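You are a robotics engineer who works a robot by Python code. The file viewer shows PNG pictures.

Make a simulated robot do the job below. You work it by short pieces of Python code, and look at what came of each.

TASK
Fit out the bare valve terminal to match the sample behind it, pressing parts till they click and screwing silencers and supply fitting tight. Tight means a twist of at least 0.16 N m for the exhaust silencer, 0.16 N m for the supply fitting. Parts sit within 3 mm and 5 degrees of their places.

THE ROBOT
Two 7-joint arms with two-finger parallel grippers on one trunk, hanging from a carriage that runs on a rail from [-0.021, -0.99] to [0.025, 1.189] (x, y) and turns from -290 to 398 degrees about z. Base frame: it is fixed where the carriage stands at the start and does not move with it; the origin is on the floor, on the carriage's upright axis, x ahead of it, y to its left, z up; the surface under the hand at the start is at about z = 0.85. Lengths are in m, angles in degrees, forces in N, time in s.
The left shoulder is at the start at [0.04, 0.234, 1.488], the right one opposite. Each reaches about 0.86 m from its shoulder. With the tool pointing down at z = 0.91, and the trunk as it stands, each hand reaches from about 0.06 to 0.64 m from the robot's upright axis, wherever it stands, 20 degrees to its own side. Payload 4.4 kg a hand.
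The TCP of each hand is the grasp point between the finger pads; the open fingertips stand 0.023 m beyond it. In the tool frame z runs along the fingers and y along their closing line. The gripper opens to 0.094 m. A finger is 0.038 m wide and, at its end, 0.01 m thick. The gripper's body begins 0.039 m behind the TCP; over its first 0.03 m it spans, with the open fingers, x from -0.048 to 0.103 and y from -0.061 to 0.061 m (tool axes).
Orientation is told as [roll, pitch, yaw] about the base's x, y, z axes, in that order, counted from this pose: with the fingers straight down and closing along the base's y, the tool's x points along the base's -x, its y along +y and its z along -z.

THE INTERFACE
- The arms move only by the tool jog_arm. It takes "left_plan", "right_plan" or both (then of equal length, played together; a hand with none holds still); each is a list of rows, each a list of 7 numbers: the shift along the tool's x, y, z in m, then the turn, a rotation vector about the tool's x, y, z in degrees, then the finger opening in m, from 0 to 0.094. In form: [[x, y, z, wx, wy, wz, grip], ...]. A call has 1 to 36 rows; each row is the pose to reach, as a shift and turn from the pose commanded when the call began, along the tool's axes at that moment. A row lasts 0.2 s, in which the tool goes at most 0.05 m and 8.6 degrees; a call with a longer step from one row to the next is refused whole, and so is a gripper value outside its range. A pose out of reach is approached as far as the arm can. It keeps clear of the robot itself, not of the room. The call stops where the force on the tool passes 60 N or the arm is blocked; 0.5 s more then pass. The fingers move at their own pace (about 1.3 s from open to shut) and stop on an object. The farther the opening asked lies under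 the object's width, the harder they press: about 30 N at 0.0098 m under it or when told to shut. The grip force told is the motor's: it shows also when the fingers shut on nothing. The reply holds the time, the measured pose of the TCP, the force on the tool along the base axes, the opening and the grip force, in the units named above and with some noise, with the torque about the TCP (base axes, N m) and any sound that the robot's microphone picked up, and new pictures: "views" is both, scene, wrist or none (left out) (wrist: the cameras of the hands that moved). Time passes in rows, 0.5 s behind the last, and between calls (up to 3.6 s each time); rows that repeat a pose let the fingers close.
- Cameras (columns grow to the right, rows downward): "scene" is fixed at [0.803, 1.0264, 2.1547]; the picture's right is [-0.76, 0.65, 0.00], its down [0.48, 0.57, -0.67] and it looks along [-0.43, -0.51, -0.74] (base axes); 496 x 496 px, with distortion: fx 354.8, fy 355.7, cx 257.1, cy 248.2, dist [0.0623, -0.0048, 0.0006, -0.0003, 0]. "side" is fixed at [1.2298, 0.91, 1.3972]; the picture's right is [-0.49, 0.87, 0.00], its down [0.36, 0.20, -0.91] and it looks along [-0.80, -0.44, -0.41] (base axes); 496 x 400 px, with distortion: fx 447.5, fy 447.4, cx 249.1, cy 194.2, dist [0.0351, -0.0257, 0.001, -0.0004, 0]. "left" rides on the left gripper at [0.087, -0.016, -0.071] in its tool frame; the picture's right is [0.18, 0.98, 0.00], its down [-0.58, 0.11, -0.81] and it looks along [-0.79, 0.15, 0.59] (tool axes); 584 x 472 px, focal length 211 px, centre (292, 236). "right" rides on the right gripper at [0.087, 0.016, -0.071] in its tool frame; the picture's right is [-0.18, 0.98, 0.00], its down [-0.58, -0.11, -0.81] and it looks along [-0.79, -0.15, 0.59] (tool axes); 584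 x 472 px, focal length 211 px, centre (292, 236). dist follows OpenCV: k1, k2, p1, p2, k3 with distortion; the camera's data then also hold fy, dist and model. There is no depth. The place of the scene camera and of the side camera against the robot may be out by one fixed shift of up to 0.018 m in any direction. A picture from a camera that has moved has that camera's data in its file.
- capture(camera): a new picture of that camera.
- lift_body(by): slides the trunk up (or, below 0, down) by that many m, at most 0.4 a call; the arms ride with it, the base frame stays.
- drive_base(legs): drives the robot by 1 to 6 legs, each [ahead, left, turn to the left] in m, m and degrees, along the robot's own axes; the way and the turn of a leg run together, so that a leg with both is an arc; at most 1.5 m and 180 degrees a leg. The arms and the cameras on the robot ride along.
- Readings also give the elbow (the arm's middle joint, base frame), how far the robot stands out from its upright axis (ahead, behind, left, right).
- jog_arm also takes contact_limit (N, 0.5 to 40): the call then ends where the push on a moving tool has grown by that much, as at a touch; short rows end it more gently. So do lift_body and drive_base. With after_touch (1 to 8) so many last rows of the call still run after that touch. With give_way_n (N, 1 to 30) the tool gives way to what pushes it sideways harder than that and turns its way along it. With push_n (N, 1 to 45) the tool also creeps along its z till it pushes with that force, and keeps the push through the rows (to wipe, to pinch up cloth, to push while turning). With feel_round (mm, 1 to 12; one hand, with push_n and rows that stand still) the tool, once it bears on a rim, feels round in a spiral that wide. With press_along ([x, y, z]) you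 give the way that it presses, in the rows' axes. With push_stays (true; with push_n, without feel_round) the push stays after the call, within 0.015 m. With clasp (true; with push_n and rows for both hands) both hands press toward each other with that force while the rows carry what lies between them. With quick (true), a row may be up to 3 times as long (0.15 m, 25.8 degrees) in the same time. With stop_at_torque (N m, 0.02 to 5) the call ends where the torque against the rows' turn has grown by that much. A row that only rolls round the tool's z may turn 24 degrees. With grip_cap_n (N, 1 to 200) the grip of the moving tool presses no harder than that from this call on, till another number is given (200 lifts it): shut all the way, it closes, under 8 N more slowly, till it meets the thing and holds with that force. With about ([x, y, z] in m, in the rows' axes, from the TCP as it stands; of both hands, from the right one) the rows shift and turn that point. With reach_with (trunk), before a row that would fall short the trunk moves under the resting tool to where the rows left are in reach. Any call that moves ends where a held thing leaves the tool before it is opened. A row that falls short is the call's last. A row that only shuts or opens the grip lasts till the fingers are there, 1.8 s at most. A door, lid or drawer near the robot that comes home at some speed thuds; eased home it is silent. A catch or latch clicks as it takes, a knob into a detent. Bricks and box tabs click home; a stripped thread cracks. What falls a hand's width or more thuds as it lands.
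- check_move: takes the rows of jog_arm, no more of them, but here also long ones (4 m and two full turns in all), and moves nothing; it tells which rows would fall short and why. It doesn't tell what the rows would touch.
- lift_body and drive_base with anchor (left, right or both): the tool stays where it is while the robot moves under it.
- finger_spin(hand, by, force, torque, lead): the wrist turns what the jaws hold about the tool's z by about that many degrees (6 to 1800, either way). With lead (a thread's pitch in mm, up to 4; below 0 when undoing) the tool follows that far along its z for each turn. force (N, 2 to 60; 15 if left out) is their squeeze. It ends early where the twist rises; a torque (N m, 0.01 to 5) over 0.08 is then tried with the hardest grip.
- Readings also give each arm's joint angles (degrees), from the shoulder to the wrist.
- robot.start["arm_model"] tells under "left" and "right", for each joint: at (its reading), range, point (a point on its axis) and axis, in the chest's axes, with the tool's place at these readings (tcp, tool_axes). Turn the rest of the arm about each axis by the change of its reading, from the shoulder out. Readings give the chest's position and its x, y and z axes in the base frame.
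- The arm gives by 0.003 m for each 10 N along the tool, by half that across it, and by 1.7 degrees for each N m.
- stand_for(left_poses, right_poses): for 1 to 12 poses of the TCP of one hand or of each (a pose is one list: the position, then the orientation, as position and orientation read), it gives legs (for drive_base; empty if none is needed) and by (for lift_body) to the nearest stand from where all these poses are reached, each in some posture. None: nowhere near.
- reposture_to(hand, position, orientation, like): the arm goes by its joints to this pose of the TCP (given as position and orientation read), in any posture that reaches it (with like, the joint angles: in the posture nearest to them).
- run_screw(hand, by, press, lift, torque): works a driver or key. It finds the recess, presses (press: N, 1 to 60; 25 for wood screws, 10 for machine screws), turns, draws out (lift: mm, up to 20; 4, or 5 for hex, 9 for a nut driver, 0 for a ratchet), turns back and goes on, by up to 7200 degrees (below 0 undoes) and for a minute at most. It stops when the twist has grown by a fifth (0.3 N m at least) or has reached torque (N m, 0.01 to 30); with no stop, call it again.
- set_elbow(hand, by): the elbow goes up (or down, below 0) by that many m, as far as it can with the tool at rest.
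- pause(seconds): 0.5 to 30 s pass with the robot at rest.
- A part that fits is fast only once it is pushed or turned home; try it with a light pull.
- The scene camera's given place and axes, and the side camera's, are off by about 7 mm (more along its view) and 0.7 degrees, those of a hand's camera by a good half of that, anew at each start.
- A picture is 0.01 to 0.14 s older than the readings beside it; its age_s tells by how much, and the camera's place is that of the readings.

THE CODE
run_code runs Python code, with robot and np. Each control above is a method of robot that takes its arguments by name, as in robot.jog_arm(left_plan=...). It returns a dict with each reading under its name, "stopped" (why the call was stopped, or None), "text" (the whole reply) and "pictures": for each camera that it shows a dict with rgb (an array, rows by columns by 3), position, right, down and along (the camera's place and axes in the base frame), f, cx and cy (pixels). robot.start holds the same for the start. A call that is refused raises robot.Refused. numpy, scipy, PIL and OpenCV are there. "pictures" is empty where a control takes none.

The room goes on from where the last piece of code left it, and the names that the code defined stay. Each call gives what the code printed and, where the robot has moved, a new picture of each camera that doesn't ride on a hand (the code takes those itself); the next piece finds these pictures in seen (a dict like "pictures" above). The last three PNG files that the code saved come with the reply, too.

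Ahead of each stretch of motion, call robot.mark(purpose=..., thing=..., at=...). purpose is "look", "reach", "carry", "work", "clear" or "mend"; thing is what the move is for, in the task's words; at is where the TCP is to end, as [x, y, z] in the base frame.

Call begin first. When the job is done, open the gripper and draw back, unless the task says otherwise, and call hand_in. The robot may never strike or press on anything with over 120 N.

Request:
begin()

```text
The code runs in /workdir/runs/start0.
time_s: 0.0
left_position: [0.3223, 0.4905, 1.1326]
left_orientation: [0.1, -0.1, 0.0]
left_contact_force: [-0.1, -0.1, 0.0]
left_ft_torque: [0.01, 0.03, -0.03]
left_grip_width: 0.0941
left_grasp_force: 0.1
left_joint angles: [-22.1, 63.0, 8.6, 115.9, 60.9, -87.8, 19.2]
left_elbow: [0.008, 0.5715, 1.3228]
right_position: [0.5777, 0.0162, 1.1382]
right_orientation: [0.1, 0.0, 0.0]
right_contact_force: [0.2, 0.2, 0.7]
right_ft_torque: [0.02, 0.02, 0.01]
right_grip_width: 0.0939
right_grasp_force: 0.1
right_joint angles: [47.7, -3.0, -44.7, 65.7, 30.5, -103.0, 42.8]
right_elbow: [0.332, -0.1952, 1.253]
trunk travel left (down, up): [-0.625, 0.145]
robot x, y, heading: [0.0011, -0.0011, -0.1]
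stands out: [0.633, 0.094, 0.649, 0.3]
chest position: [-0.0007, -0.0007, 1.4875]
chest axes: [[1.0, 0.0, 0.0], [0.0, 1.0, 0.0], [0.0, 0.0, 1.0]]
at 0 s; pictures: scene, side
```

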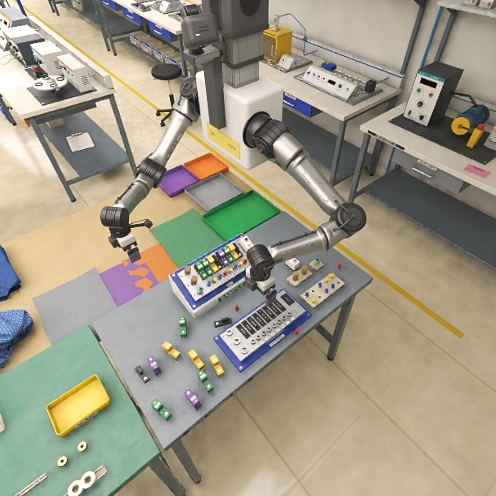

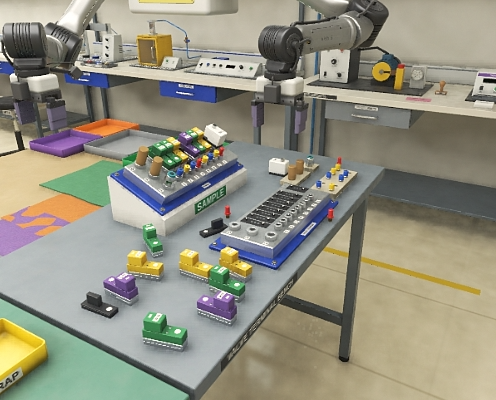

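```python
import numpy as np, cv2
from PIL import Image
print(robot.start.keys())
for k,v in robot.start.items():
    if k not in('pictures','text'): print(k, v)
P={}
for c in ['scene','side','left','right']:
    r=robot.capture(camera=c)
    print(r.keys())
    p=r['pictures'][c]; P[c]=p
    print(c,{k:v for k,v in p.items() if k!='rgb'})
def up(p,name,s=2,box=None):
    im=Image.fromarray(p['rgb'] if isinstance(p,dict) else p)
    if box: im=im.crop(box)
    im=im.resize((int(im.width*s),int(im.height*s)),Image.LANCZOS); im.save(name)
up(P['left'],'l.png');up(P['right'],'r.png');up(P['side'],'s.png',3.5,(60,100,400,370))
```

```text
dict_keys(['stopped', 'text', 'time_s', 'left_position', 'left_orientation', 'left_contact_force', 'left_ft_torque', 'left_grip_width', 'left_grasp_force', 'left_joint angles', 'left_elbow', 'right_position', 'right_orientation', 'right_contact_force', 'right_ft_torque', 'right_grip_width', 'right_grasp_force', 'right_joint angles', 'right_elbow', 'trunk travel left (down, up)', 'robot x, y, heading', 'stands out', 'chest position', 'chest axes', 'pictures', 'arm_model'])
stopped None
time_s 0.0
left_position [0.3223, 0.4905, 1.1326]
left_orientation [0.1, -0.1, 0.0]
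left_contact_force [-0.1, -0.1, 0.0]
left_ft_torque [0.01, 0.03, -0.03]
left_grip_width 0.0941
left_grasp_force 0.1
left_joint angles [-22.1, 63.0, 8.6, 115.9, 60.9, -87.8, 19.2]
left_elbow [0.008, 0.5715, 1.3228]
right_position [0.5777, 0.0162, 1.1382]
right_orientation [0.1, 0.0, 0.0]
right_contact_force [0.2, 0.2, 0.7]
right_ft_torque [0.02, 0.02, 0.01]
right_grip_width 0.0939
right_grasp_force 0.1
right_joint angles [47.7, -3.0, -44.7, 65.7, 30.5, -103.0, 42.8]
right_elbow [0.332, -0.1952, 1.253]
trunk travel left (down, up) [-0.625, 0.145]
robot x, y, heading [0.0011, -0.0011, -0.1]
stands out [0.633, 0.094, 0.649, 0.3]
chest position [-0.0007, -0.0007, 1.4875]
chest axes [[1.0, 0.0, 0.0], [0.0, 1.0, 0.0], [0.0, 0.0, 1.0]]
arm_model {'left': {'at': [-22.09, 63.02, 8.62, 115.93, 60.87, -87.77, 19.21], 'range': [[-66.0, 170.0], [-23.0, 147.0], [-147.0, 147.0], [2.0, 144.0], [-164.0, 164.0], [-115.0, 115.0], [-172.0, 172.0]], 'point': [[0.04, 0.1614, 0.0], [0.04, 0.2344, 0.0], [0.0208, 0.3345, -0.0472], [0.0063, 0.5702, -0.1652], [0.113, 0.562, -0.1845], [0.3219, 0.4893, -0.1932], [0.3219, 0.4893, -0.2482]], 'axis': [[0.0, -1.0, 0.0], [0.9266, 0.0, -0.3761], [0.1706, -0.8911, 0.4204], [-0.1925, -0.4486, -0.8728], [-0.9437, 0.3285, 0.0393], [-0.3287, -0.9444, 0.0003], [0.0004, 0.0001, 1.0]], 'slides': [False, False, False, False, False, False, False], 'tcp': [0.3218, 0.4893, -0.3552], 'tool_axes': [[-1.0, -0.0004, 0.0004], [-0.0004, 1.0, -0.0001], [-0.0004, -0.0001, -1.0]]}, 'right': {'at': [47.68, -3.03, -44.74, 65.69, 30.51, -102.98, 42.81], 'range': [[-66.0, 170.0], [-23.0, 147.0], [-147.0, 147.0], [2.0, 144.0], [-164.0, 164.0], [-115.0, 115.0], [-172.0, 172.0]], 'point': [[0.04, -0.1614, 0.0], [0.04, -0.2343, 0.0], [0.123, -0.2284, -0.0755], [0.3306, -0.1926, -0.2346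], [0.4203, -0.1311, -0.2374], [0.5785, 0.0154, -0.1877], [0.5785, 0.0154, -0.2427]], 'axis': [[0.0, -1.0, 0.0], [-0.6733, 0.0, -0.7394], [0.7383, 0.0528, -0.6724], [0.5017, -0.7093, 0.4952], [0.7148, 0.6623, 0.2246], [0.6796, -0.7336, 0.0005], [0.0003, -0.0004, -1.0]], 'slides': [False, False, False, False, False, False, False], 'tcp': [0.5785, 0.0154, -0.3497], 'tool_axes': [[-1.0, -0.0001, -0.0003], [-0.0001, 1.0, -0.0004], [0.0003, -0.0004, -1.0]]}}
dict_keys(['stopped', 'text', 'taken', 'pictures'])
scene {'position': array([0.803 , 1.0264, 2.1547]), 'right': array([-0.7598,  0.6502,  0.    ]), 'down': array([ 0.484 ,  0.5655, -0.6678]), 'along': array([-0.4342, -0.5074, -0.7443]), 'f': 354.8, 'cx': 257.1, 'cy': 248.2, 'fy': 355.7, 'dist': array([ 0.0623, -0.0048,  0.0006, -0.0003,  0.    ]), 'model': 'radial', 'age_s': 0.075}
dict_keys(['stopped', 'text', 'taken', 'pictures'])
side {'position': array([1.2298, 0.91  , 1.3972]), 'right': array([-0.486,  0.874,  0.   ]), 'down': array([ 0.3607,  0.2006, -0.9109]), 'along': array([-0.7961, -0.4427, -0.4127]), 'f': 447.5, 'cx': 249.1, 'cy': 194.2, 'fy': 447.4, 'dist': array([ 0.0351, -0.0257,  0.001 , -0.0004,  0.    ]), 'model': 'radial', 'age_s': 0.092}
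dict_keys(['stopped', 'text', 'taken', 'pictures'])
left {'position': array([0.2351, 0.4738, 1.2038]), 'right': array([-0.1848,  0.9828, -0.0011]), 'down': array([0.5817, 0.1102, 0.806 ]), 'along': array([ 0.7921,  0.1483, -0.592 ]), 'f': 211.0, 'cx': 292.0, 'cy': 236.0, 'age_s': 0.041}
dict_keys(['stopped', 'text', 'taken', 'pictures'])
right {'position': array([0.4917, 0.0328, 1.209 ]), 'right': array([1.840e-01, 9.829e-01, 4.000e-04]), 'down': array([ 0.5801, -0.1088,  0.8072]), 'along': array([ 0.7935, -0.1483, -0.5902]), 'f': 211.0, 'cx': 292.0, 'cy': 236.0, 'age_s': 0.034}
at 0 s; pictures: l.png, r.png, s.png
```

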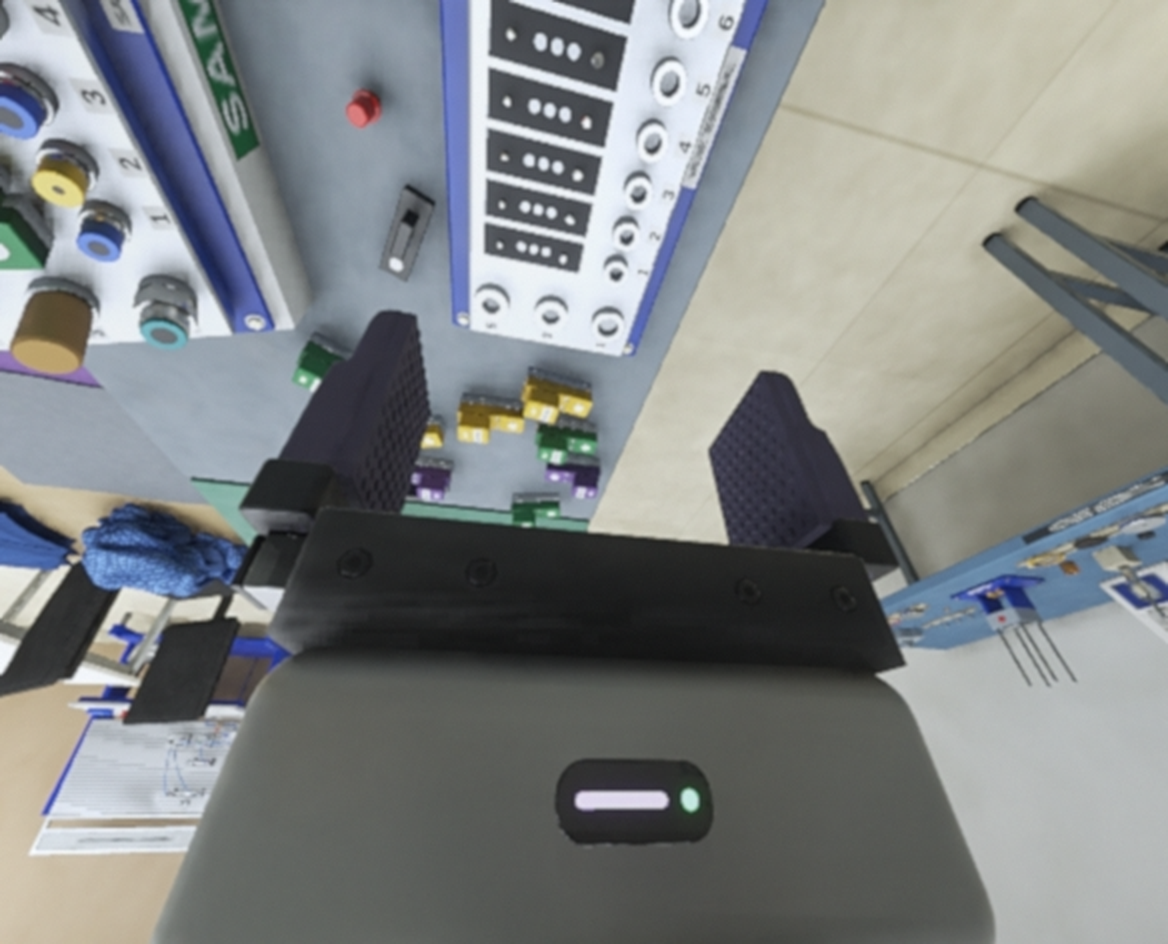

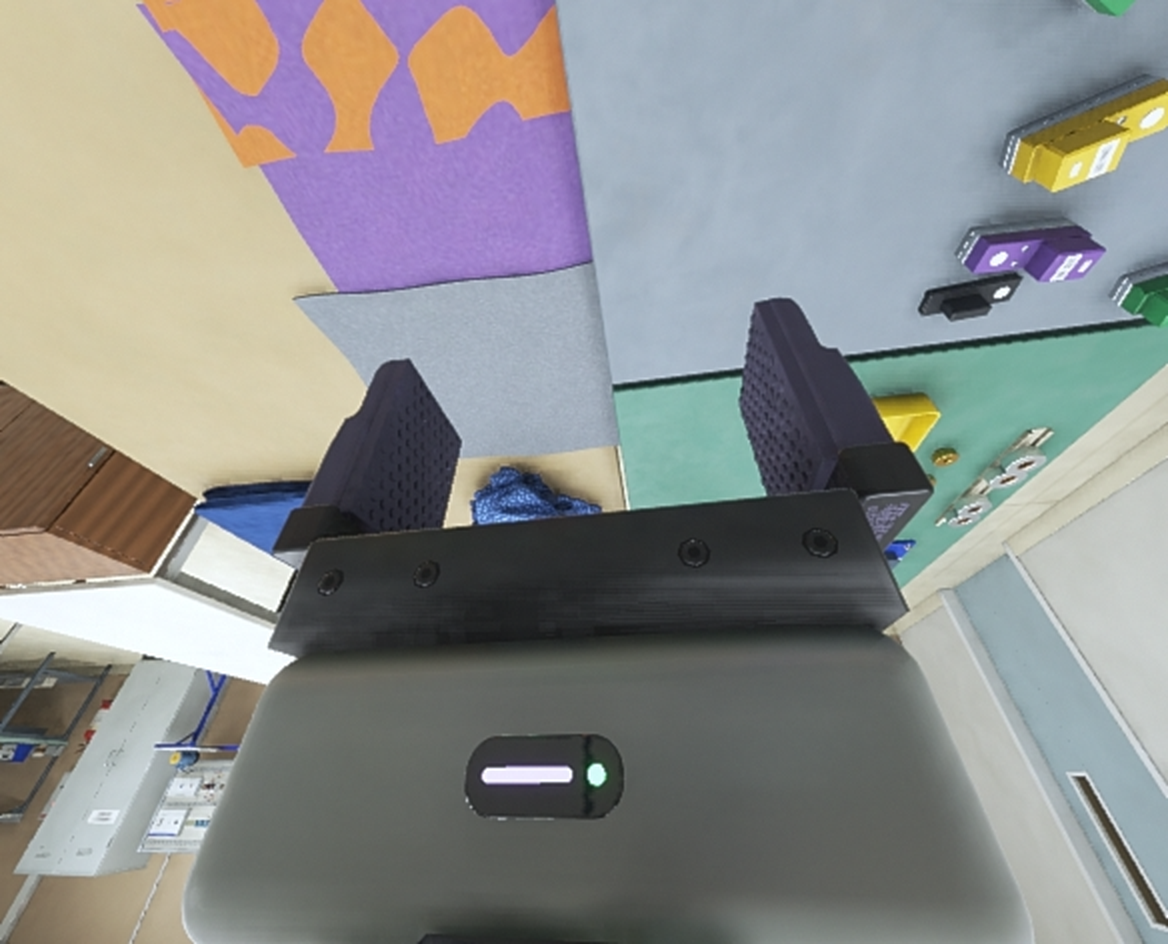

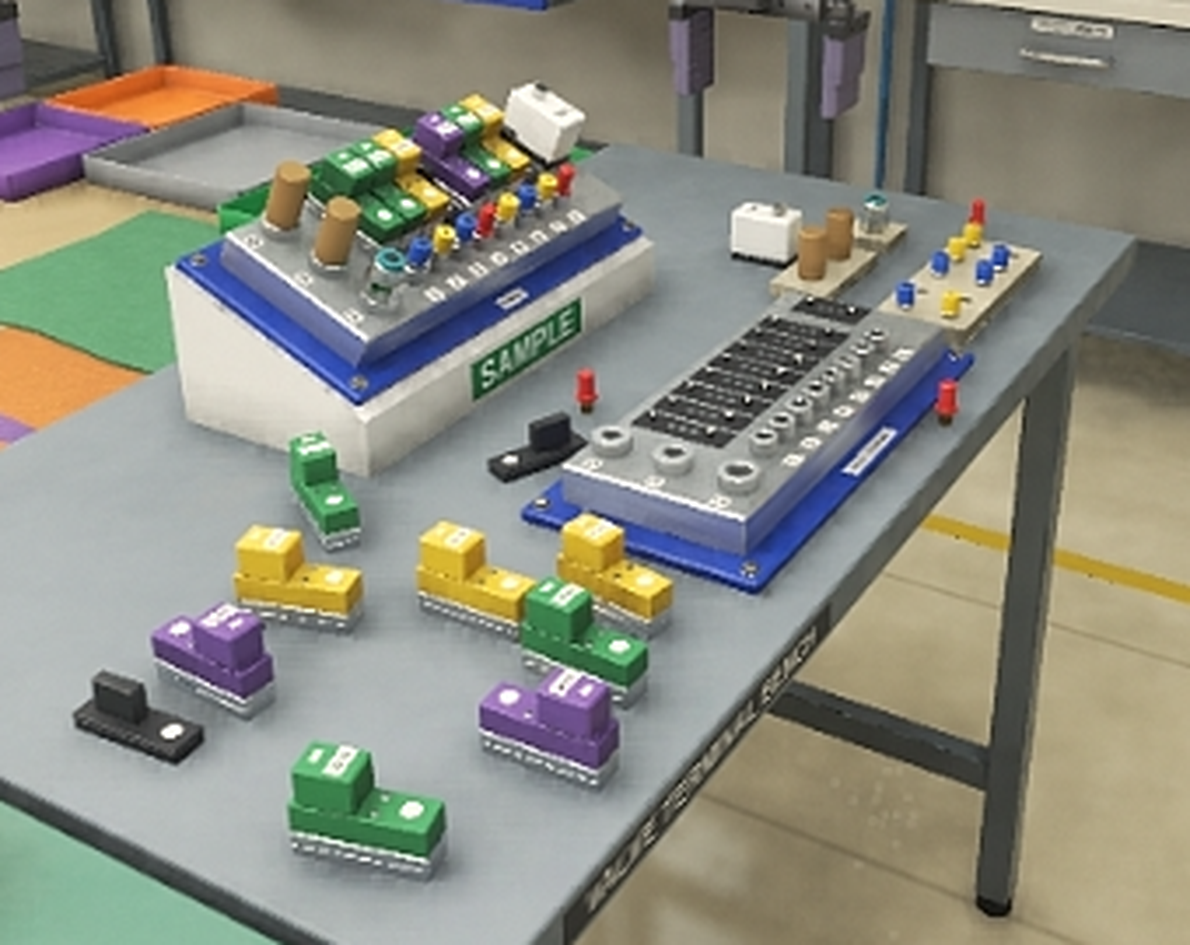

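```python
def cap(c,n=6):
    acc=None
    for i in range(n):
        p=robot.capture(camera=c)['pictures'][c]
        a=p['rgb'].astype(np.float32)
        acc=a if acc is None else acc+a
    p=dict(p); p['rgb']=np.clip(acc/n+0.5,0,255).astype(np.uint8); p['cam']=c
    return p
P0={c:cap(c,10) for c in ['scene','side','left','right']}
up(P0['scene'],'a.png',5.5,(120,220,360,430))
up(P0['side'],'b.png',8,(105,110,255,240))
up(P0['side'],'c.png',7,(195,140,365,280))
```

```text
at 0 s; pictures: a.png, b.png, c.png
```

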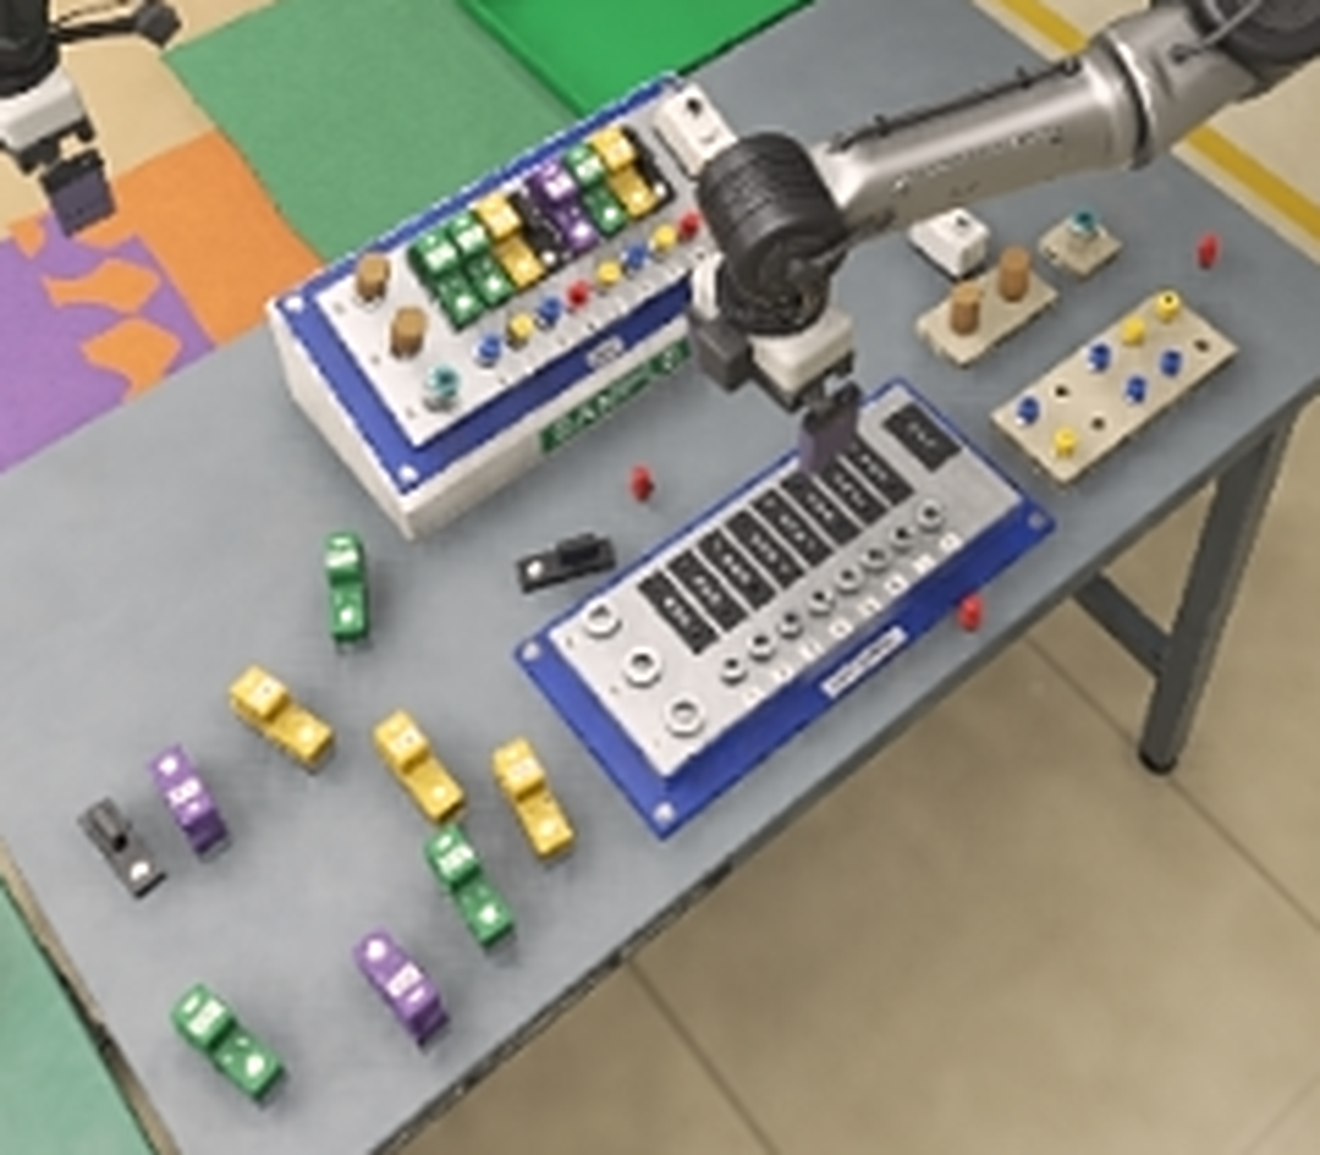

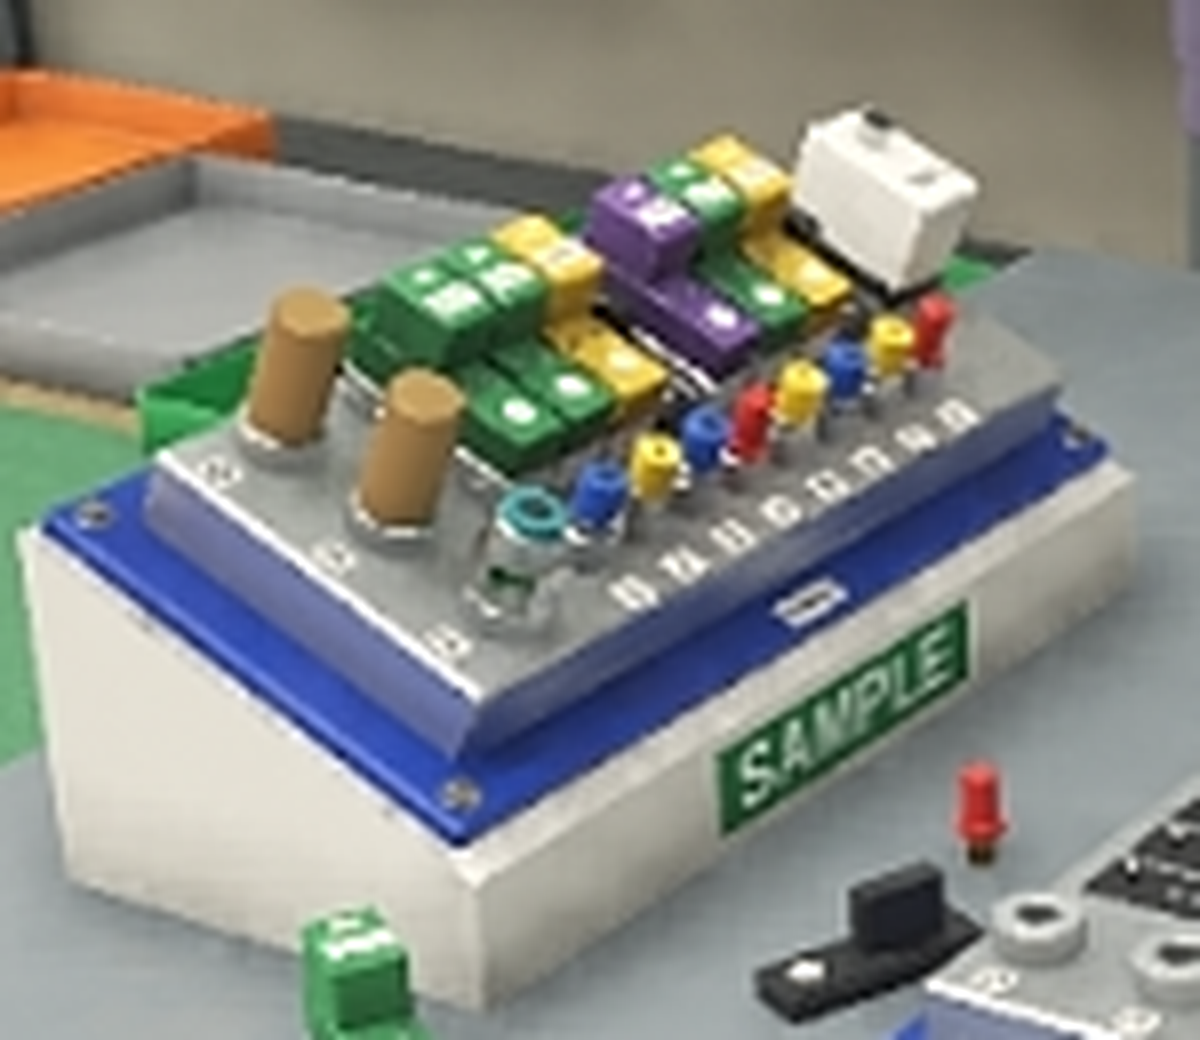

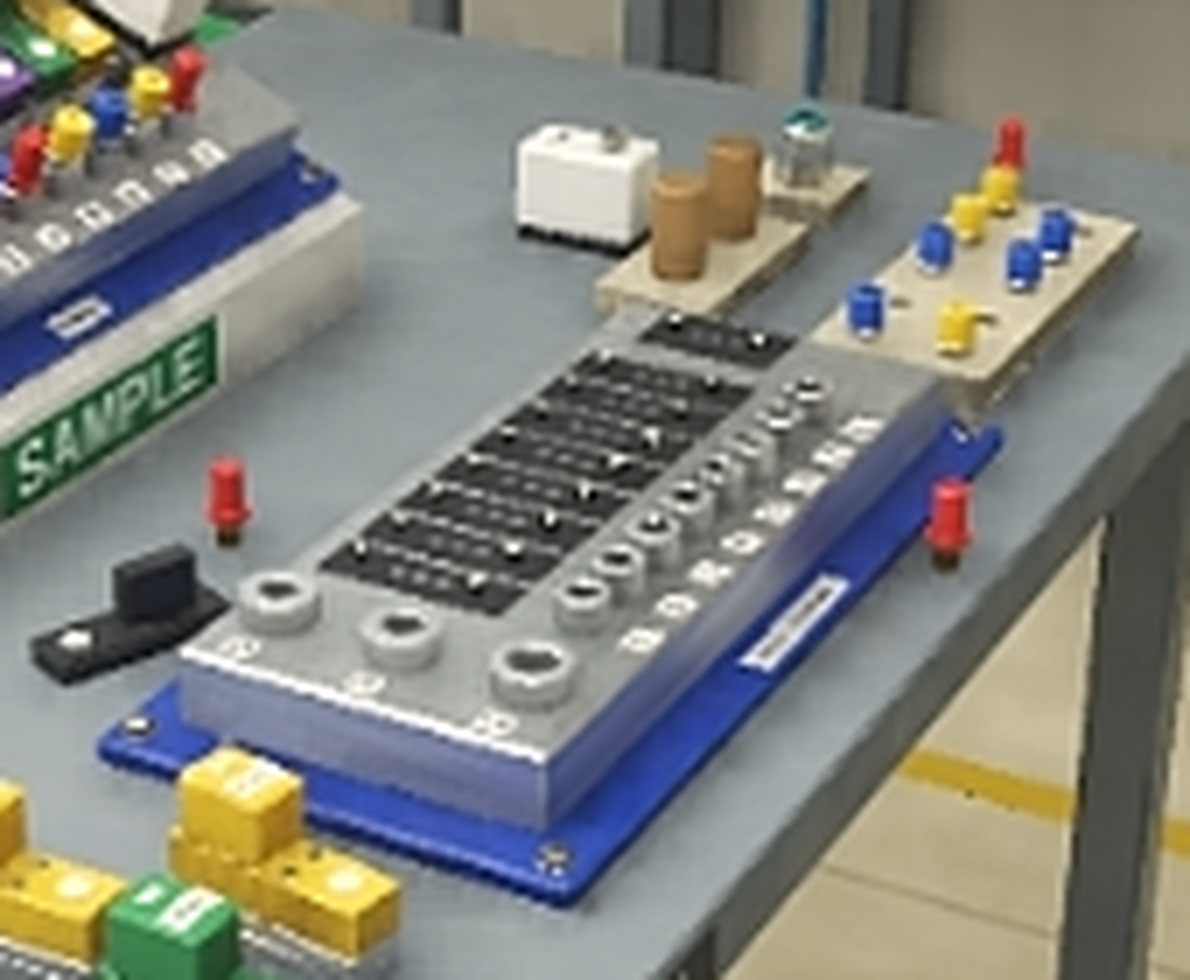

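```python
from scipy.spatial.transform import Rotation as Rot
from scipy.optimize import least_squares
np.set_printoptions(precision=4,suppress=True,linewidth=160)
def camR(p): 
    M=np.array([p['right'],p['down'],p['along']],float)
    u,s,vt=np.linalg.svd(M); return u@vt   # rows: cam axes in base
def K_(p): return np.array([[p['f'],0,p['cx']],[0,p.get('fy',p['f']),p['cy']],[0,0,1.]])
def D_(p): return np.array(p.get('dist',np.zeros(5)),float)
def proj(p,X):
    X=np.atleast_2d(X).astype(float); Xc=(X-p['position'])@camR(p).T
    x=Xc[:,0]/Xc[:,2]; y=Xc[:,1]/Xc[:,2]; k1,k2,p1,p2,k3=D_(p); r2=x*x+y*y
    g=1+k1*r2+k2*r2**2+k3*r2**3
    xd=x*g+2*p1*x*y+p2*(r2+2*x*x); yd=y*g+p1*(r2+2*y*y)+2*p2*x*y
    K=K_(p); return np.c_[K[0,0]*xd+K[0,2],K[1,1]*yd+K[1,2]]
def ray(p,uv):
    n=cv2.undistortPoints(np.array(uv,float).reshape(-1,1,2),K_(p),D_(p)).reshape(-1,2)
    d=np.c_[n,np.ones(len(n))]@camR(p); return d/np.linalg.norm(d,axis=1)[:,None]
def onz(p,uv,z):
    d=ray(p,uv); t=(z-p['position'][2])/d[:,2]; return np.squeeze(p['position']+d*t[:,None])
def tri(obs):
    A=np.zeros((3,3));b=np.zeros(3)
    for p,uv in obs:
        d=ray(p,uv)[0]; M=np.eye(3)-np.outer(d,d); A+=M; b+=M@p['position']
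    X=np.linalg.solve(A,b); return X,[np.round(proj(p,X)[0]-uv,1) for p,uv in obs]
def un(uv,s,box): return np.array([(uv[0]+0.5)/s-0.5+box[0],(uv[1]+0.5)/s-0.5+box[1]])
A=lambda u,v:(P0['scene'],un((u,v),5.5,(120,220)))
C=lambda u,v:(P0['side'],un((u,v),7,(195,140)))
S=lambda u,v:(P0['side'],un((u,v),3.5,(60,100)))
L=lambda u,v:(P0['left'],un((u,v),2,(0,0)))
Rr=lambda u,v:(P0['right'],un((u,v),2,(0,0)))
for n,o in {'p5':[A(600,617),C(280,592),L(491,302)],'p3':[A(641,665),C(402,625),L(550,313)],'p1':[A(685,714),C(533,665),L(608,324)],
 'f1':[A(733,668),C(582,597),L(616,270)],'f6':[A(877,555),C(750,441),L(688,16)],'f8':[A(931,513),C(808,388)],
 'scrA':[A(531,652),C(138,722),L(463,319)],'scrB':[A(664,812),C(553,857),L(629,349)],'scrC':[A(1037,521),C(962,432)],
 'red1':[A(641,472),C(226,464),L(362,113)],'red2':[A(971,600),C(949,484)],'red3':[A(1209,240),C(1011,124)],
 'blank1dot':[A(535,568),C(75,639),L(396,265)],'blank2dot':[A(140,871),S(173,731),Rr(1002,292)],
 'purAdot':[A(169,765),S(180,628),Rr(998,259)],'yelAdot':[A(314,739),S(338,577),Rr(1152,118)],
 'sil1':[A(966,294),C(681,184)],'sil2':[A(1015,260),C(735,146)],'sup':[A(1084,220),C(806,120)],
 'g1dot':[A(348,615),S(337,499)],'g2dot':[A(489,914),S(619,647),L(585,447)],'g3dot':[A(255,1064),S(412,809)],
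 'y2dot':[A(439,793),S(512,584),L(515,424)],'y3dot':[A(551,831),S(648,581),L(579,406)],'purB':[A(376,949),S(510,696)],
 }.items():
    print(n,*tri(o))
```

```text
p5 [0.4375 0.4324 0.8989] [array([ 0.7, -0.1]), array([0.7, 1. ]), array([-2.3,  1.7])]
p3 [0.4381 0.4797 0.8993] [array([ 0.6, -0.3]), array([0.9, 1. ]), array([-2.1,  1.6])]
p1 [0.4386 0.528  0.8991] [array([ 0.5, -0.1]), array([1. , 0.5]), array([-2.1,  1.1])]
f1 [0.3922 0.5234 0.9006] [array([ 0.3, -0.3]), array([1.1, 0.5]), array([-2.2,  1.3])]
f6 [0.2597 0.5265 0.9059] [array([0.1, 0.2]), array([ 0.7, -0.3]), array([-2.4,  0.4])]
f8 [0.2042 0.5251 0.904 ] [array([-0., -0.]), array([0., 0.])]
scrA [0.4821 0.4038 0.8633] [array([ 0.4, -0.3]), array([0.8, 1.1]), array([-1.4,  1.3])]
scrB [0.4847 0.5599 0.8639] [array([0.3, 0.1]), array([1.5, 0.1]), array([-2.3,  0.6])]
scrC [0.1279 0.564  0.8624] [array([-0.3, -0.3]), array([0.6, 0.2])]
red1 [0.3369 0.3509 0.8846] [array([0.7, 0.3]), array([1.3, 0.8]), array([-5.7,  2.1])]
red2 [0.2247 0.5894 0.8877] [array([0., 0.]), array([-0.1, -0. ])]
red3 [-0.1639  0.4807  0.8878] [array([0.2, 0.1]), array([-0.2, -0.1])]
blank1dot [0.441  0.3509 0.8617] [array([0.3, 0.1]), array([0.8, 0.6]), array([-2. ,  0.8])]
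blank2dot [0.7685 0.3589 0.8588] [array([ 0.7, -0.7]), array([0.9, 1. ]), array([-1.5,  2.3])]
purAdot [0.7196 0.3185 0.8808] [array([ 0.7, -0.6]), array([0.7, 0.8]), array([-1.8,  2.7])]
yelAdot [0.6374 0.3631 0.8795] [array([-0.1, -1. ]), array([0.9, 1.4]), array([0.2, 1.5])]
sil1 [0.0452 0.4007 0.9113] [array([0., 0.]), array([-0.1, -0. ])]
sil2 [-0.0095  0.4024  0.9119] [array([0.1, 0.1]), array([-0.2, -0.1])]
sup [-0.093   0.4033  0.8985] [array([0.1, 0.1]), array([-0.2, -0.1])]
g1dot [0.5719 0.3057 0.8859] [array([0.1, 0. ]), array([-0.1, -0. ])]
g2dot [0.6167 0.5437 0.8821] [array([ 0. , -0.1]), array([1.1, 0.4]), array([-0.9,  0.3])]
g3dot [0.7768 0.5237 0.8844] [array([-0.3, -0.2]), array([0.7, 0.2])]
y2dot [0.5948 0.4577 0.8816] [array([0.6, 0.1]), array([0.9, 0.8]), array([-1.8,  1. ])]
y3dot [0.553  0.5254 0.8811] [array([ 0.3, -0.4]), array([0.8, 0.9]), array([-0.9,  0.7])]
purB [0.6842 0.5154 0.8848] [array([-0.1, -0.1]), array([0.2, 0.1])]
at 0 s; pictures: none, as the robot has not moved
```

```python
AM=robot.start['arm_model']
R0=np.diag([-1.,1,-1])
def ori2R(o): return Rot.from_euler('xyz',o,degrees=True).as_matrix()@R0
def R2ori(R): return Rot.from_matrix(R@R0).as_euler('xyz',degrees=True)
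def fk(h,q,full=False):
    m=AM[h]; T=np.eye(4); pts=[]
    for i in range(7):
        a=np.array(m['axis'][i]);a/=np.linalg.norm(a); p=np.array(m['point'][i])
        pts.append(T[:3,:3]@p+T[:3,3])
        R=Rot.from_rotvec(a*np.radians(q[i]-m['at'][i])).as_matrix()
        Ti=np.eye(4);Ti[:3,:3]=R;Ti[:3,3]=p-R@p; T=T@Ti
    pos=T[:3,:3]@np.array(m['tcp'])+T[:3,3]; R=T[:3,:3]@np.array(m['tool_axes']).T
    return (pos,R,pts) if full else (pos,R)
def ik(h,pos,yaw,stand,q0=None):
    x,y,hd,cz=stand; Rb=Rot.from_euler('z',hd,degrees=True).as_matrix()
    p=Rb.T@(np.array(pos)-[x,y,cz]); Rt=Rb.T@ori2R([0,0,yaw])
    rg=np.array(AM[h]['range']); mid=rg.mean(1); half=(rg[:,1]-rg[:,0])/2
    q0=np.array(AM[h]['at']) if q0 is None else np.array(q0)
    def f(q):
        a,R=fk(h,q); return np.r_[(a-p)*1000,Rot.from_matrix(R@Rt.T).as_rotvec()*300,0.5*((q-mid)/half)**3]
    s=least_squares(f,np.clip(q0,rg[:,0]+1,rg[:,1]-1),bounds=(rg[:,0],rg[:,1]))
    return s.x,np.linalg.norm(s.fun[:6])
# trunk bottom
up(P0['scene'],'a.png',4,(170,30,330,200))
term=[[0.44,0.43,0.94,0,0,0],[0.44,0.53,0.93,0,0,0],[0.16,0.45,0.93,0,0,0],[0.2,0.525,0.93,0,0,0]]
valv=[[0.77,0.34,0.89,0,0,0],[0.78,0.49,0.9,0,0,0],[0.55,0.28,0.9,0,0,-45],[0.68,0.55,0.9,0,0,170]]
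fit=[[-0.09,0.40,0.91,0,0,0],[-0.09,0.5,0.9,0,0,0],[0.05,0.55,0.9,0,0,0],[0,0.33,0.9,0,0,0]]
for n,kw in {'L term+valv':dict(left_poses=term+valv),'L term+fit':dict(left_poses=term+fit),'L all':dict(left_poses=term+fit+valv),'R term+fit':dict(right_poses=term+fit),'R term+valv':dict(right_poses=term+valv),'both':dict(left_poses=term+valv,right_poses=term+fit)}.items():
    try: print(n,robot.stand_for(**kw)['text'])
    except Exception as e: print(n,e)
for i in range(4):
    p=robot.capture(camera='left')['pictures']['left']; print(p['position'],p['along'])
```

```text
L term+valv legs: [[0.0036, 0.1735, 0.0], [0.0, 0.0, -60.0]]
by: -0.2
L term+fit legs: [[0.0003, 0.0157, 0.0]]
by: -0.1
L all legs: [[0.0036, 0.1735, 0.0], [0.0, 0.0, -60.0]]
by: -0.2
R term+fit legs: [[0.0099, 0.4734, 0.0]]
by: -0.1
R term+valv legs: [[0.0044, 0.2108, 0.0], [0.0, 0.0, 90.0]]
by: -0.2
both legs: None
by: None
[0.2351 0.4738 1.2038] [ 0.7921  0.1483 -0.592 ]
[0.2351 0.4738 1.2038] [ 0.7921  0.1483 -0.592 ]
[0.2351 0.4738 1.2038] [ 0.7921  0.1483 -0.592 ]
[0.2351 0.4738 1.2038] [ 0.7921  0.1483 -0.592 ]
at 0 s; pictures: scene, side, a.png
```

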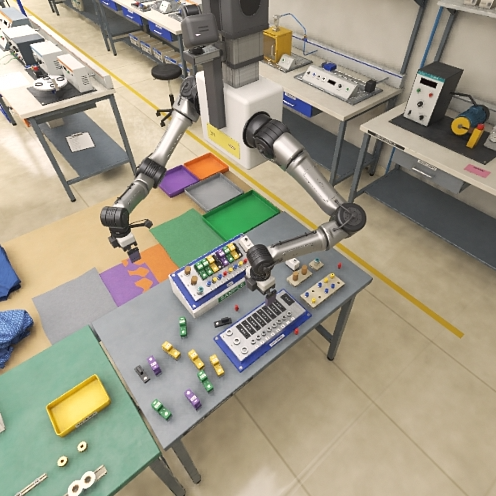

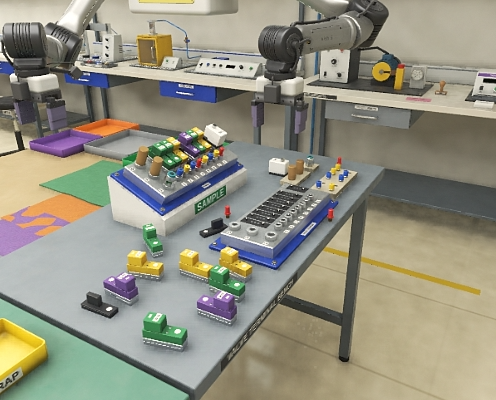

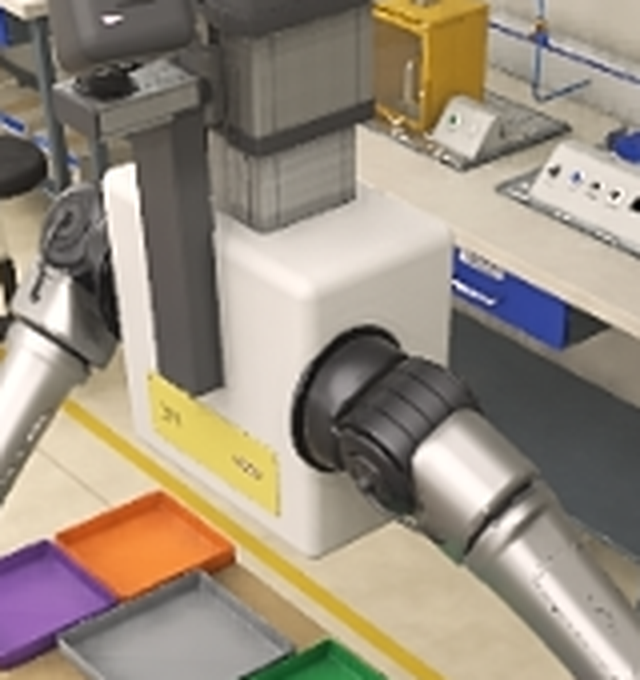

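```python
V={'g1':((348,615),(343,551)),'g2':((489,914),(451,851)),'g3':((255,1064),(203,1010)),
   'y1':((314,739),(259,686)),'y2':((439,793),(402,734)),'y3':((551,831),(518,762)),
   'p1':((169,765),(192,801)),'p2':((376,949),(410,986))}
VP={}
for n,(d,c) in V.items():
    D=onz(*A(*d),0.883); Cc=onz(*A(*c),0.906); v=D-Cc
    yaw=np.degrees(np.arctan2(v[1],v[0]))-90; VP[n]=(Cc,(yaw+180)%360-180)
    print(n,D,Cc,np.hypot(*v[:2]).round(4),round(VP[n][1],1))
for n,(d,c) in {'b1':((535,568),(582,543)),'b2':((140,871),(111,822))}.items():
    D=onz(*A(*d),0.860); Cc=onz(*A(*c),0.882); v=D-Cc
    yaw=np.degrees(np.arctan2(v[1],v[0]))-90; VP[n]=(Cc,(yaw+180)%360-180)
    print(n,D,Cc,np.hypot(*v[:2]).round(4),round(VP[n][1],1))
for n,uv in {'B1':(1028,407),'Y1':(1065,438),'B2':(1100,352),'B3':(1136,384),'Y2':(1133,326),'B4':(1171,358),'Y3':(1168,301)}.items(): print(n,onz(*A(*uv),0.885))
print('conn',tri([A(962,222),C(613,133)]))
print('trunk corner',tri([(P0['scene'],un((312,556),4,(170,30))),(P0['side'],(204,14))]))
B=lambda u,v:(P0['side'],un((u,v),8,(105,110)))
for n,o in {'s sil5':[A(372,268),B(309,310)],'s sil3':[A(409,322),B(425,390)],'s sup':[A(443,377),B(532,507)],'s conn':[A(694,106),B(877,118)],'s corner':[A(411,518),B(478,878)],'s back':[A(268,302),B(22,535)],'s coil1':[A(436,250),B(440,290)],'s f1':[A(489,343),B(603,473)],'s red8':[A(690,218),B(935,303)]}.items(): print(n,*tri(o))
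for uv in [(0,475),(940,-10),(1320,270),(380,1154),(170,1140),(0,860)]: print(onz(*A(*uv),0.85))
```

```text
g1 [0.5714 0.3038 0.883 ] [0.5507 0.2709 0.906 ] 0.0389 -32.2
g2 [0.6172 0.5442 0.883 ] [0.616  0.5039 0.906 ] 0.0403 -1.6
g3 [0.7763 0.5243 0.883 ] [0.7849 0.4856 0.906 ] 0.0396 12.4
y1 [0.6395 0.3685 0.883 ] [0.6505 0.3228 0.906 ] 0.0471 13.6
y2 [0.5964 0.4564 0.883 ] [0.5959 0.4162 0.906 ] 0.0402 -0.7
y3 [0.5549 0.5266 0.883 ] [0.5483 0.4835 0.906 ] 0.0436 -8.7
p1 [0.723  0.3201 0.883 ] [0.7252 0.3648 0.906 ] 0.0447 177.1
p2 [0.6839 0.515  0.883 ] [0.6823 0.5568 0.906 ] 0.0418 -177.8
b1 [0.4409 0.3488 0.86  ] [0.4084 0.3662 0.882 ] 0.0369 -118.1
b2 [0.7718 0.3602 0.86  ] [0.771  0.3296 0.882 ] 0.0307 -1.5
B1 [0.071  0.4981 0.885 ]
Y1 [0.07   0.5366 0.885 ]
B2 [-0.011   0.4985  0.885 ]
B3 [-0.0096  0.538   0.885 ]
Y2 [-0.0504  0.4981  0.885 ]
B4 [-0.0496  0.539   0.885 ]
Y3 [-0.0912  0.4994  0.885 ]
conn (array([-0.0074,  0.3432,  0.9083]), [array([0., 0.]), array([-0.1, -0. ])])
trunk corner (array([0.0853, 0.1286, 1.3357]), [array([-0.5, -0.3]), array([0.7, 0.3])])
s sil5 [0.4371 0.1705 1.0447] [array([0.1, 0. ]), array([-0.1, -0.1])]
s sil3 [0.4384 0.2156 1.0268] [array([-0., -0.]), array([0., 0.])]
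s sup [0.437  0.2513 0.9953] [array([0.2, 0.1]), array([-0.3, -0.1])]
s conn [0.1549 0.1942 1.0403] [array([0.1, 0. ]), array([-0.1, -0. ])]
s corner [0.4979 0.2744 0.9008] [array([-0.5, -0.3]), array([1. , 0.3])]
s back [0.4913 0.0927 0.9739] [array([0.1, 0. ]), array([-0.2, -0.1])]
s coil1 [0.3907 0.1831 1.0399] [array([0.1, 0. ]), array([-0.1, -0.1])]
s f1 [0.3925 0.2442 0.9899] [array([0.1, 0.1]), array([-0.2, -0.1])]
s red8 [0.2053 0.2494 0.9926] [array([0.1, 0.1]), array([-0.2, -0.1])]
[0.7029 0.0062 0.85  ]
[-0.2355  0.0875  0.85  ]
[-0.2388  0.546   0.85  ]
[0.7446 0.6058 0.85  ]
[0.8364 0.515  0.85  ]
[0.8377 0.2869 0.85  ]
at 0 s; pictures: none, as the robot has not moved
```

```python
def show(stand,poses,h='left'):
    print('stand',stand)
    q=None
    for n,(p,yaw) in poses.items():
        q_,e=ik(h,p,yaw,stand,q)
        if e>1:
            for t in range(4):
                rg=np.array(AM[h]['range']); q2,e2=ik(h,p,yaw,stand,np.random.uniform(rg[:,0],rg[:,1]))
                if e2<e: q_,e=q2,e2
        _,_,pts=fk(h,q_,True); Rb=Rot.from_euler('z',stand[2],degrees=True).as_matrix()
        print(' ',n.ljust(6),np.round(q_).astype(int),'err %.1f'%e,'elbow',np.round(Rb@pts[3]+[stand[0],stand[1],stand[3]],2))
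TP={'st1':([0.392,0.44,0.95],0),'st8':([0.2,0.44,1.0],0),'sup':([0.44,0.53,0.94],0),'f8':([0.2,0.525,0.93],0)}
VV={n:([*VP[n][0][:2],0.915],VP[n][1]) for n in ['g1','g2','g3','y2','y3','p2','b2']}
FF={'B1':([0.07,0.5,0.9],0),'Y3':([-0.09,0.5,0.9],0),'supr':([-0.09,0.4,0.91],0),'conn':([-0.01,0.33,0.91],0)}
show((0,0,0,1.39),{**TP,**FF})
show((0.004,0.17,-60,1.29),{**TP,**FF,**VV})
show((0.004,0.17,-45,1.29),{**TP,**VV})
show((0.006,0.25,-45,1.33),{**TP,**VV})
show((0.006,0.3,-60,1.36),{**TP,**VV})
```

```text
stand (0, 0, 0, 1.39)
  st1    [ 33  70 -67 101  65 -64  34] err 0.0 elbow [0.14 0.58 1.27]
  st8    [-46  48  21 132  48 -87  18] err 0.0 elbow [-0.12  0.52  1.2 ]
  sup    [ 36  67 -64  81  74 -63  13] err 0.0 elbow [0.15 0.57 1.26]
  f8     [-40  40  24 112  46 -82  -3] err 0.0 elbow [-0.12  0.48  1.16]
  B1     [-44  10  42 117  34 -86 -31] err 0.0 elbow [-0.2   0.32  1.11]
  Y3     [-20  88 -91 113 -44 -32 129] err 0.0 elbow [0.02 0.61 1.35]
  supr   [-22  82 -91 125 -31 -48 112] err 0.0 elbow [0.01 0.6  1.31]
  conn   [-16  76 -82 134 -10 -58  93] err 0.0 elbow [0.01 0.59 1.27]
stand (0.004, 0.17, -60, 1.29)
  st1    [ -57   -4   67  139   50 -100   19] err 0.0 elbow [0.08 0.52 1.07]
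  st8    [170 104  40 144 118  85  -1] err 46.5 elbow [0.52 0.47 1.19]
  sup    [ -53    2   77  122   53 -101    4] err 0.0 elbow [0.12 0.53 1.06]
  f8     [  -3   71 -146  133  -55  -82 -172] err 0.0 elbow [0.51 0.46 1.16]
  B1     [-48  55 -95 127 -53 -81 166] err 0.0 elbow [0.39 0.55 1.13]
  Y3     [-55  30 -95 108 -57 -87 162] err 0.0 elbow [0.23 0.57 1.1 ]
  supr   [-53  24 -90 119 -53 -93 146] err 0.0 elbow [0.2  0.56 1.08]
  conn   [-49  29 -81 135 -45 -96 134] err 0.0 elbow [0.23 0.55 1.06]
  g1     [-46  40  37 124  52 -93  26] err 0.0 elbow [0.36 0.54 1.08]
  g2     [-45  28  68  98  52 -97   9] err 0.0 elbow [0.29 0.54 1.06]
  g3     [-31  54  53  59  57 -87  17] err 0.0 elbow [0.46 0.49 1.11]
  y2     [-46  29  58 110  53 -96  26] err 0.0 elbow [0.29 0.54 1.06]
  y3     [-48  18  67 111  51 -98   6] err 0.0 elbow [0.23 0.54 1.05]
  p2     [-10 104 -89  77  21  29 -46] err 0.0 elbow [0.55 0.43 1.35]
  b2     [-31  61  33  76  66 -82  31] err 0.0 elbow [0.48 0.48 1.13]
stand (0.004, 0.17, -45, 1.29)
  st1    [ -54   19   49  141   49 -101   34] err 0.0 elbow [0.11 0.6  1.07]
  st8    [-66  96 -65 144 124  60  -9] err 88.0 elbow [0.48 0.56 1.28]
  sup    [ -52   20   60  125   53 -100   17] err 0.0 elbow [0.12 0.6  1.06]
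  f8     [130  86 102 141 134  59 -15] err 0.0 elbow [0.46 0.57 1.28]
  g1     [ 19  85 -55 119  67 -62  50] err 0.0 elbow [0.49 0.55 1.24]
  g2     [-40  47  44  98  58 -90  22] err 0.0 elbow [0.31 0.61 1.09]
  g3     [ 14  78 -35  55  92 -66  27] err 0.0 elbow [0.49 0.53 1.21]
  y2     [-40  52  33 108  59 -87  40] err 0.0 elbow [0.33 0.61 1.11]
  y3     [-44  38  47 112  55 -94  19] err 0.0 elbow [0.25 0.61 1.08]
  p2     [  46   98  -96   78  112  -44 -163] err 0.0 elbow [0.45 0.59 1.3 ]
  b2     [ 40  74 -61  69  85 -68  36] err 0.0 elbow [0.51 0.49 1.2 ]
stand (0.006, 0.25, -45, 1.33)
  st1    [-51  32  27 141  40 -94  55] err 0.0 elbow [0.19 0.69 1.11]
  st8    [-66  68 -32 144 -14 -59 123] err 101.8 elbow [0.35 0.72 1.24]
  sup    [-49  23  44 129  45 -96  30] err 0.0 elbow [0.15 0.67 1.09]
  f8     [-49  82 -62 144 -24 -61 143] err 4.6 elbow [0.43 0.68 1.27]
  g1     [ 36  71 -69 111  62 -67  56] err 0.0 elbow [0.51 0.56 1.22]
  g2     [-36  54  26 100  59 -81  36] err 0.0 elbow [0.35 0.68 1.14]
  g3     [ 27  72 -48  57  87 -65  37] err 0.0 elbow [0.5  0.58 1.22]
  y2     [ 11  88 -54 106  72 -50  69] err 0.0 elbow [0.48 0.63 1.29]
  y3     [-41  46  29 113  52 -85  34] err 0.0 elbow [0.29 0.69 1.12]
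  p2     [  13   92  -63   82  102  -41 -148] err 0.0 elbow [0.48 0.64 1.32]
  b2     [ 46  64 -65  64  80 -68  42] err 0.0 elbow [0.53 0.51 1.21]
stand (0.006, 0.3, -60, 1.36)
  st1    [-53   8  35 140  32 -93  45] err 0.0 elbow [0.15 0.66 1.12]
  st8    [-66  50 -36 144 -20 -69 124] err 70.3 elbow [0.35 0.71 1.23]
  sup    [-50   4  53 128  40 -93  24] err 0.0 elbow [0.13 0.64 1.11]
  f8     [-35  70 -81 139 -28 -70 157] err 0.0 elbow [0.48 0.63 1.23]
  g1     [ 13  80 -57 112  59 -56  66] err 0.0 elbow [0.56 0.53 1.27]
  g2     [-40  31  46 101  47 -88  28] err 0.0 elbow [0.32 0.64 1.11]
  g3     [-25  62  18  62  71 -70  38] err 0.0 elbow [0.5  0.59 1.2 ]
  y2     [-40  39  31 108  49 -85  48] err 0.0 elbow [0.37 0.64 1.13]
  y3     [-43  23  44 113  43 -90  26] err 0.0 elbow [0.27 0.65 1.1 ]
  p2     [ -3  98 -75  84 -41  18  14] err 0.0 elbow [0.56 0.56 1.38]
  b2     [ 15  75 -44  69  85 -59  47] err 0.0 elbow [0.56 0.51 1.25]
at 0 s; pictures: none, as the robot has not moved
```

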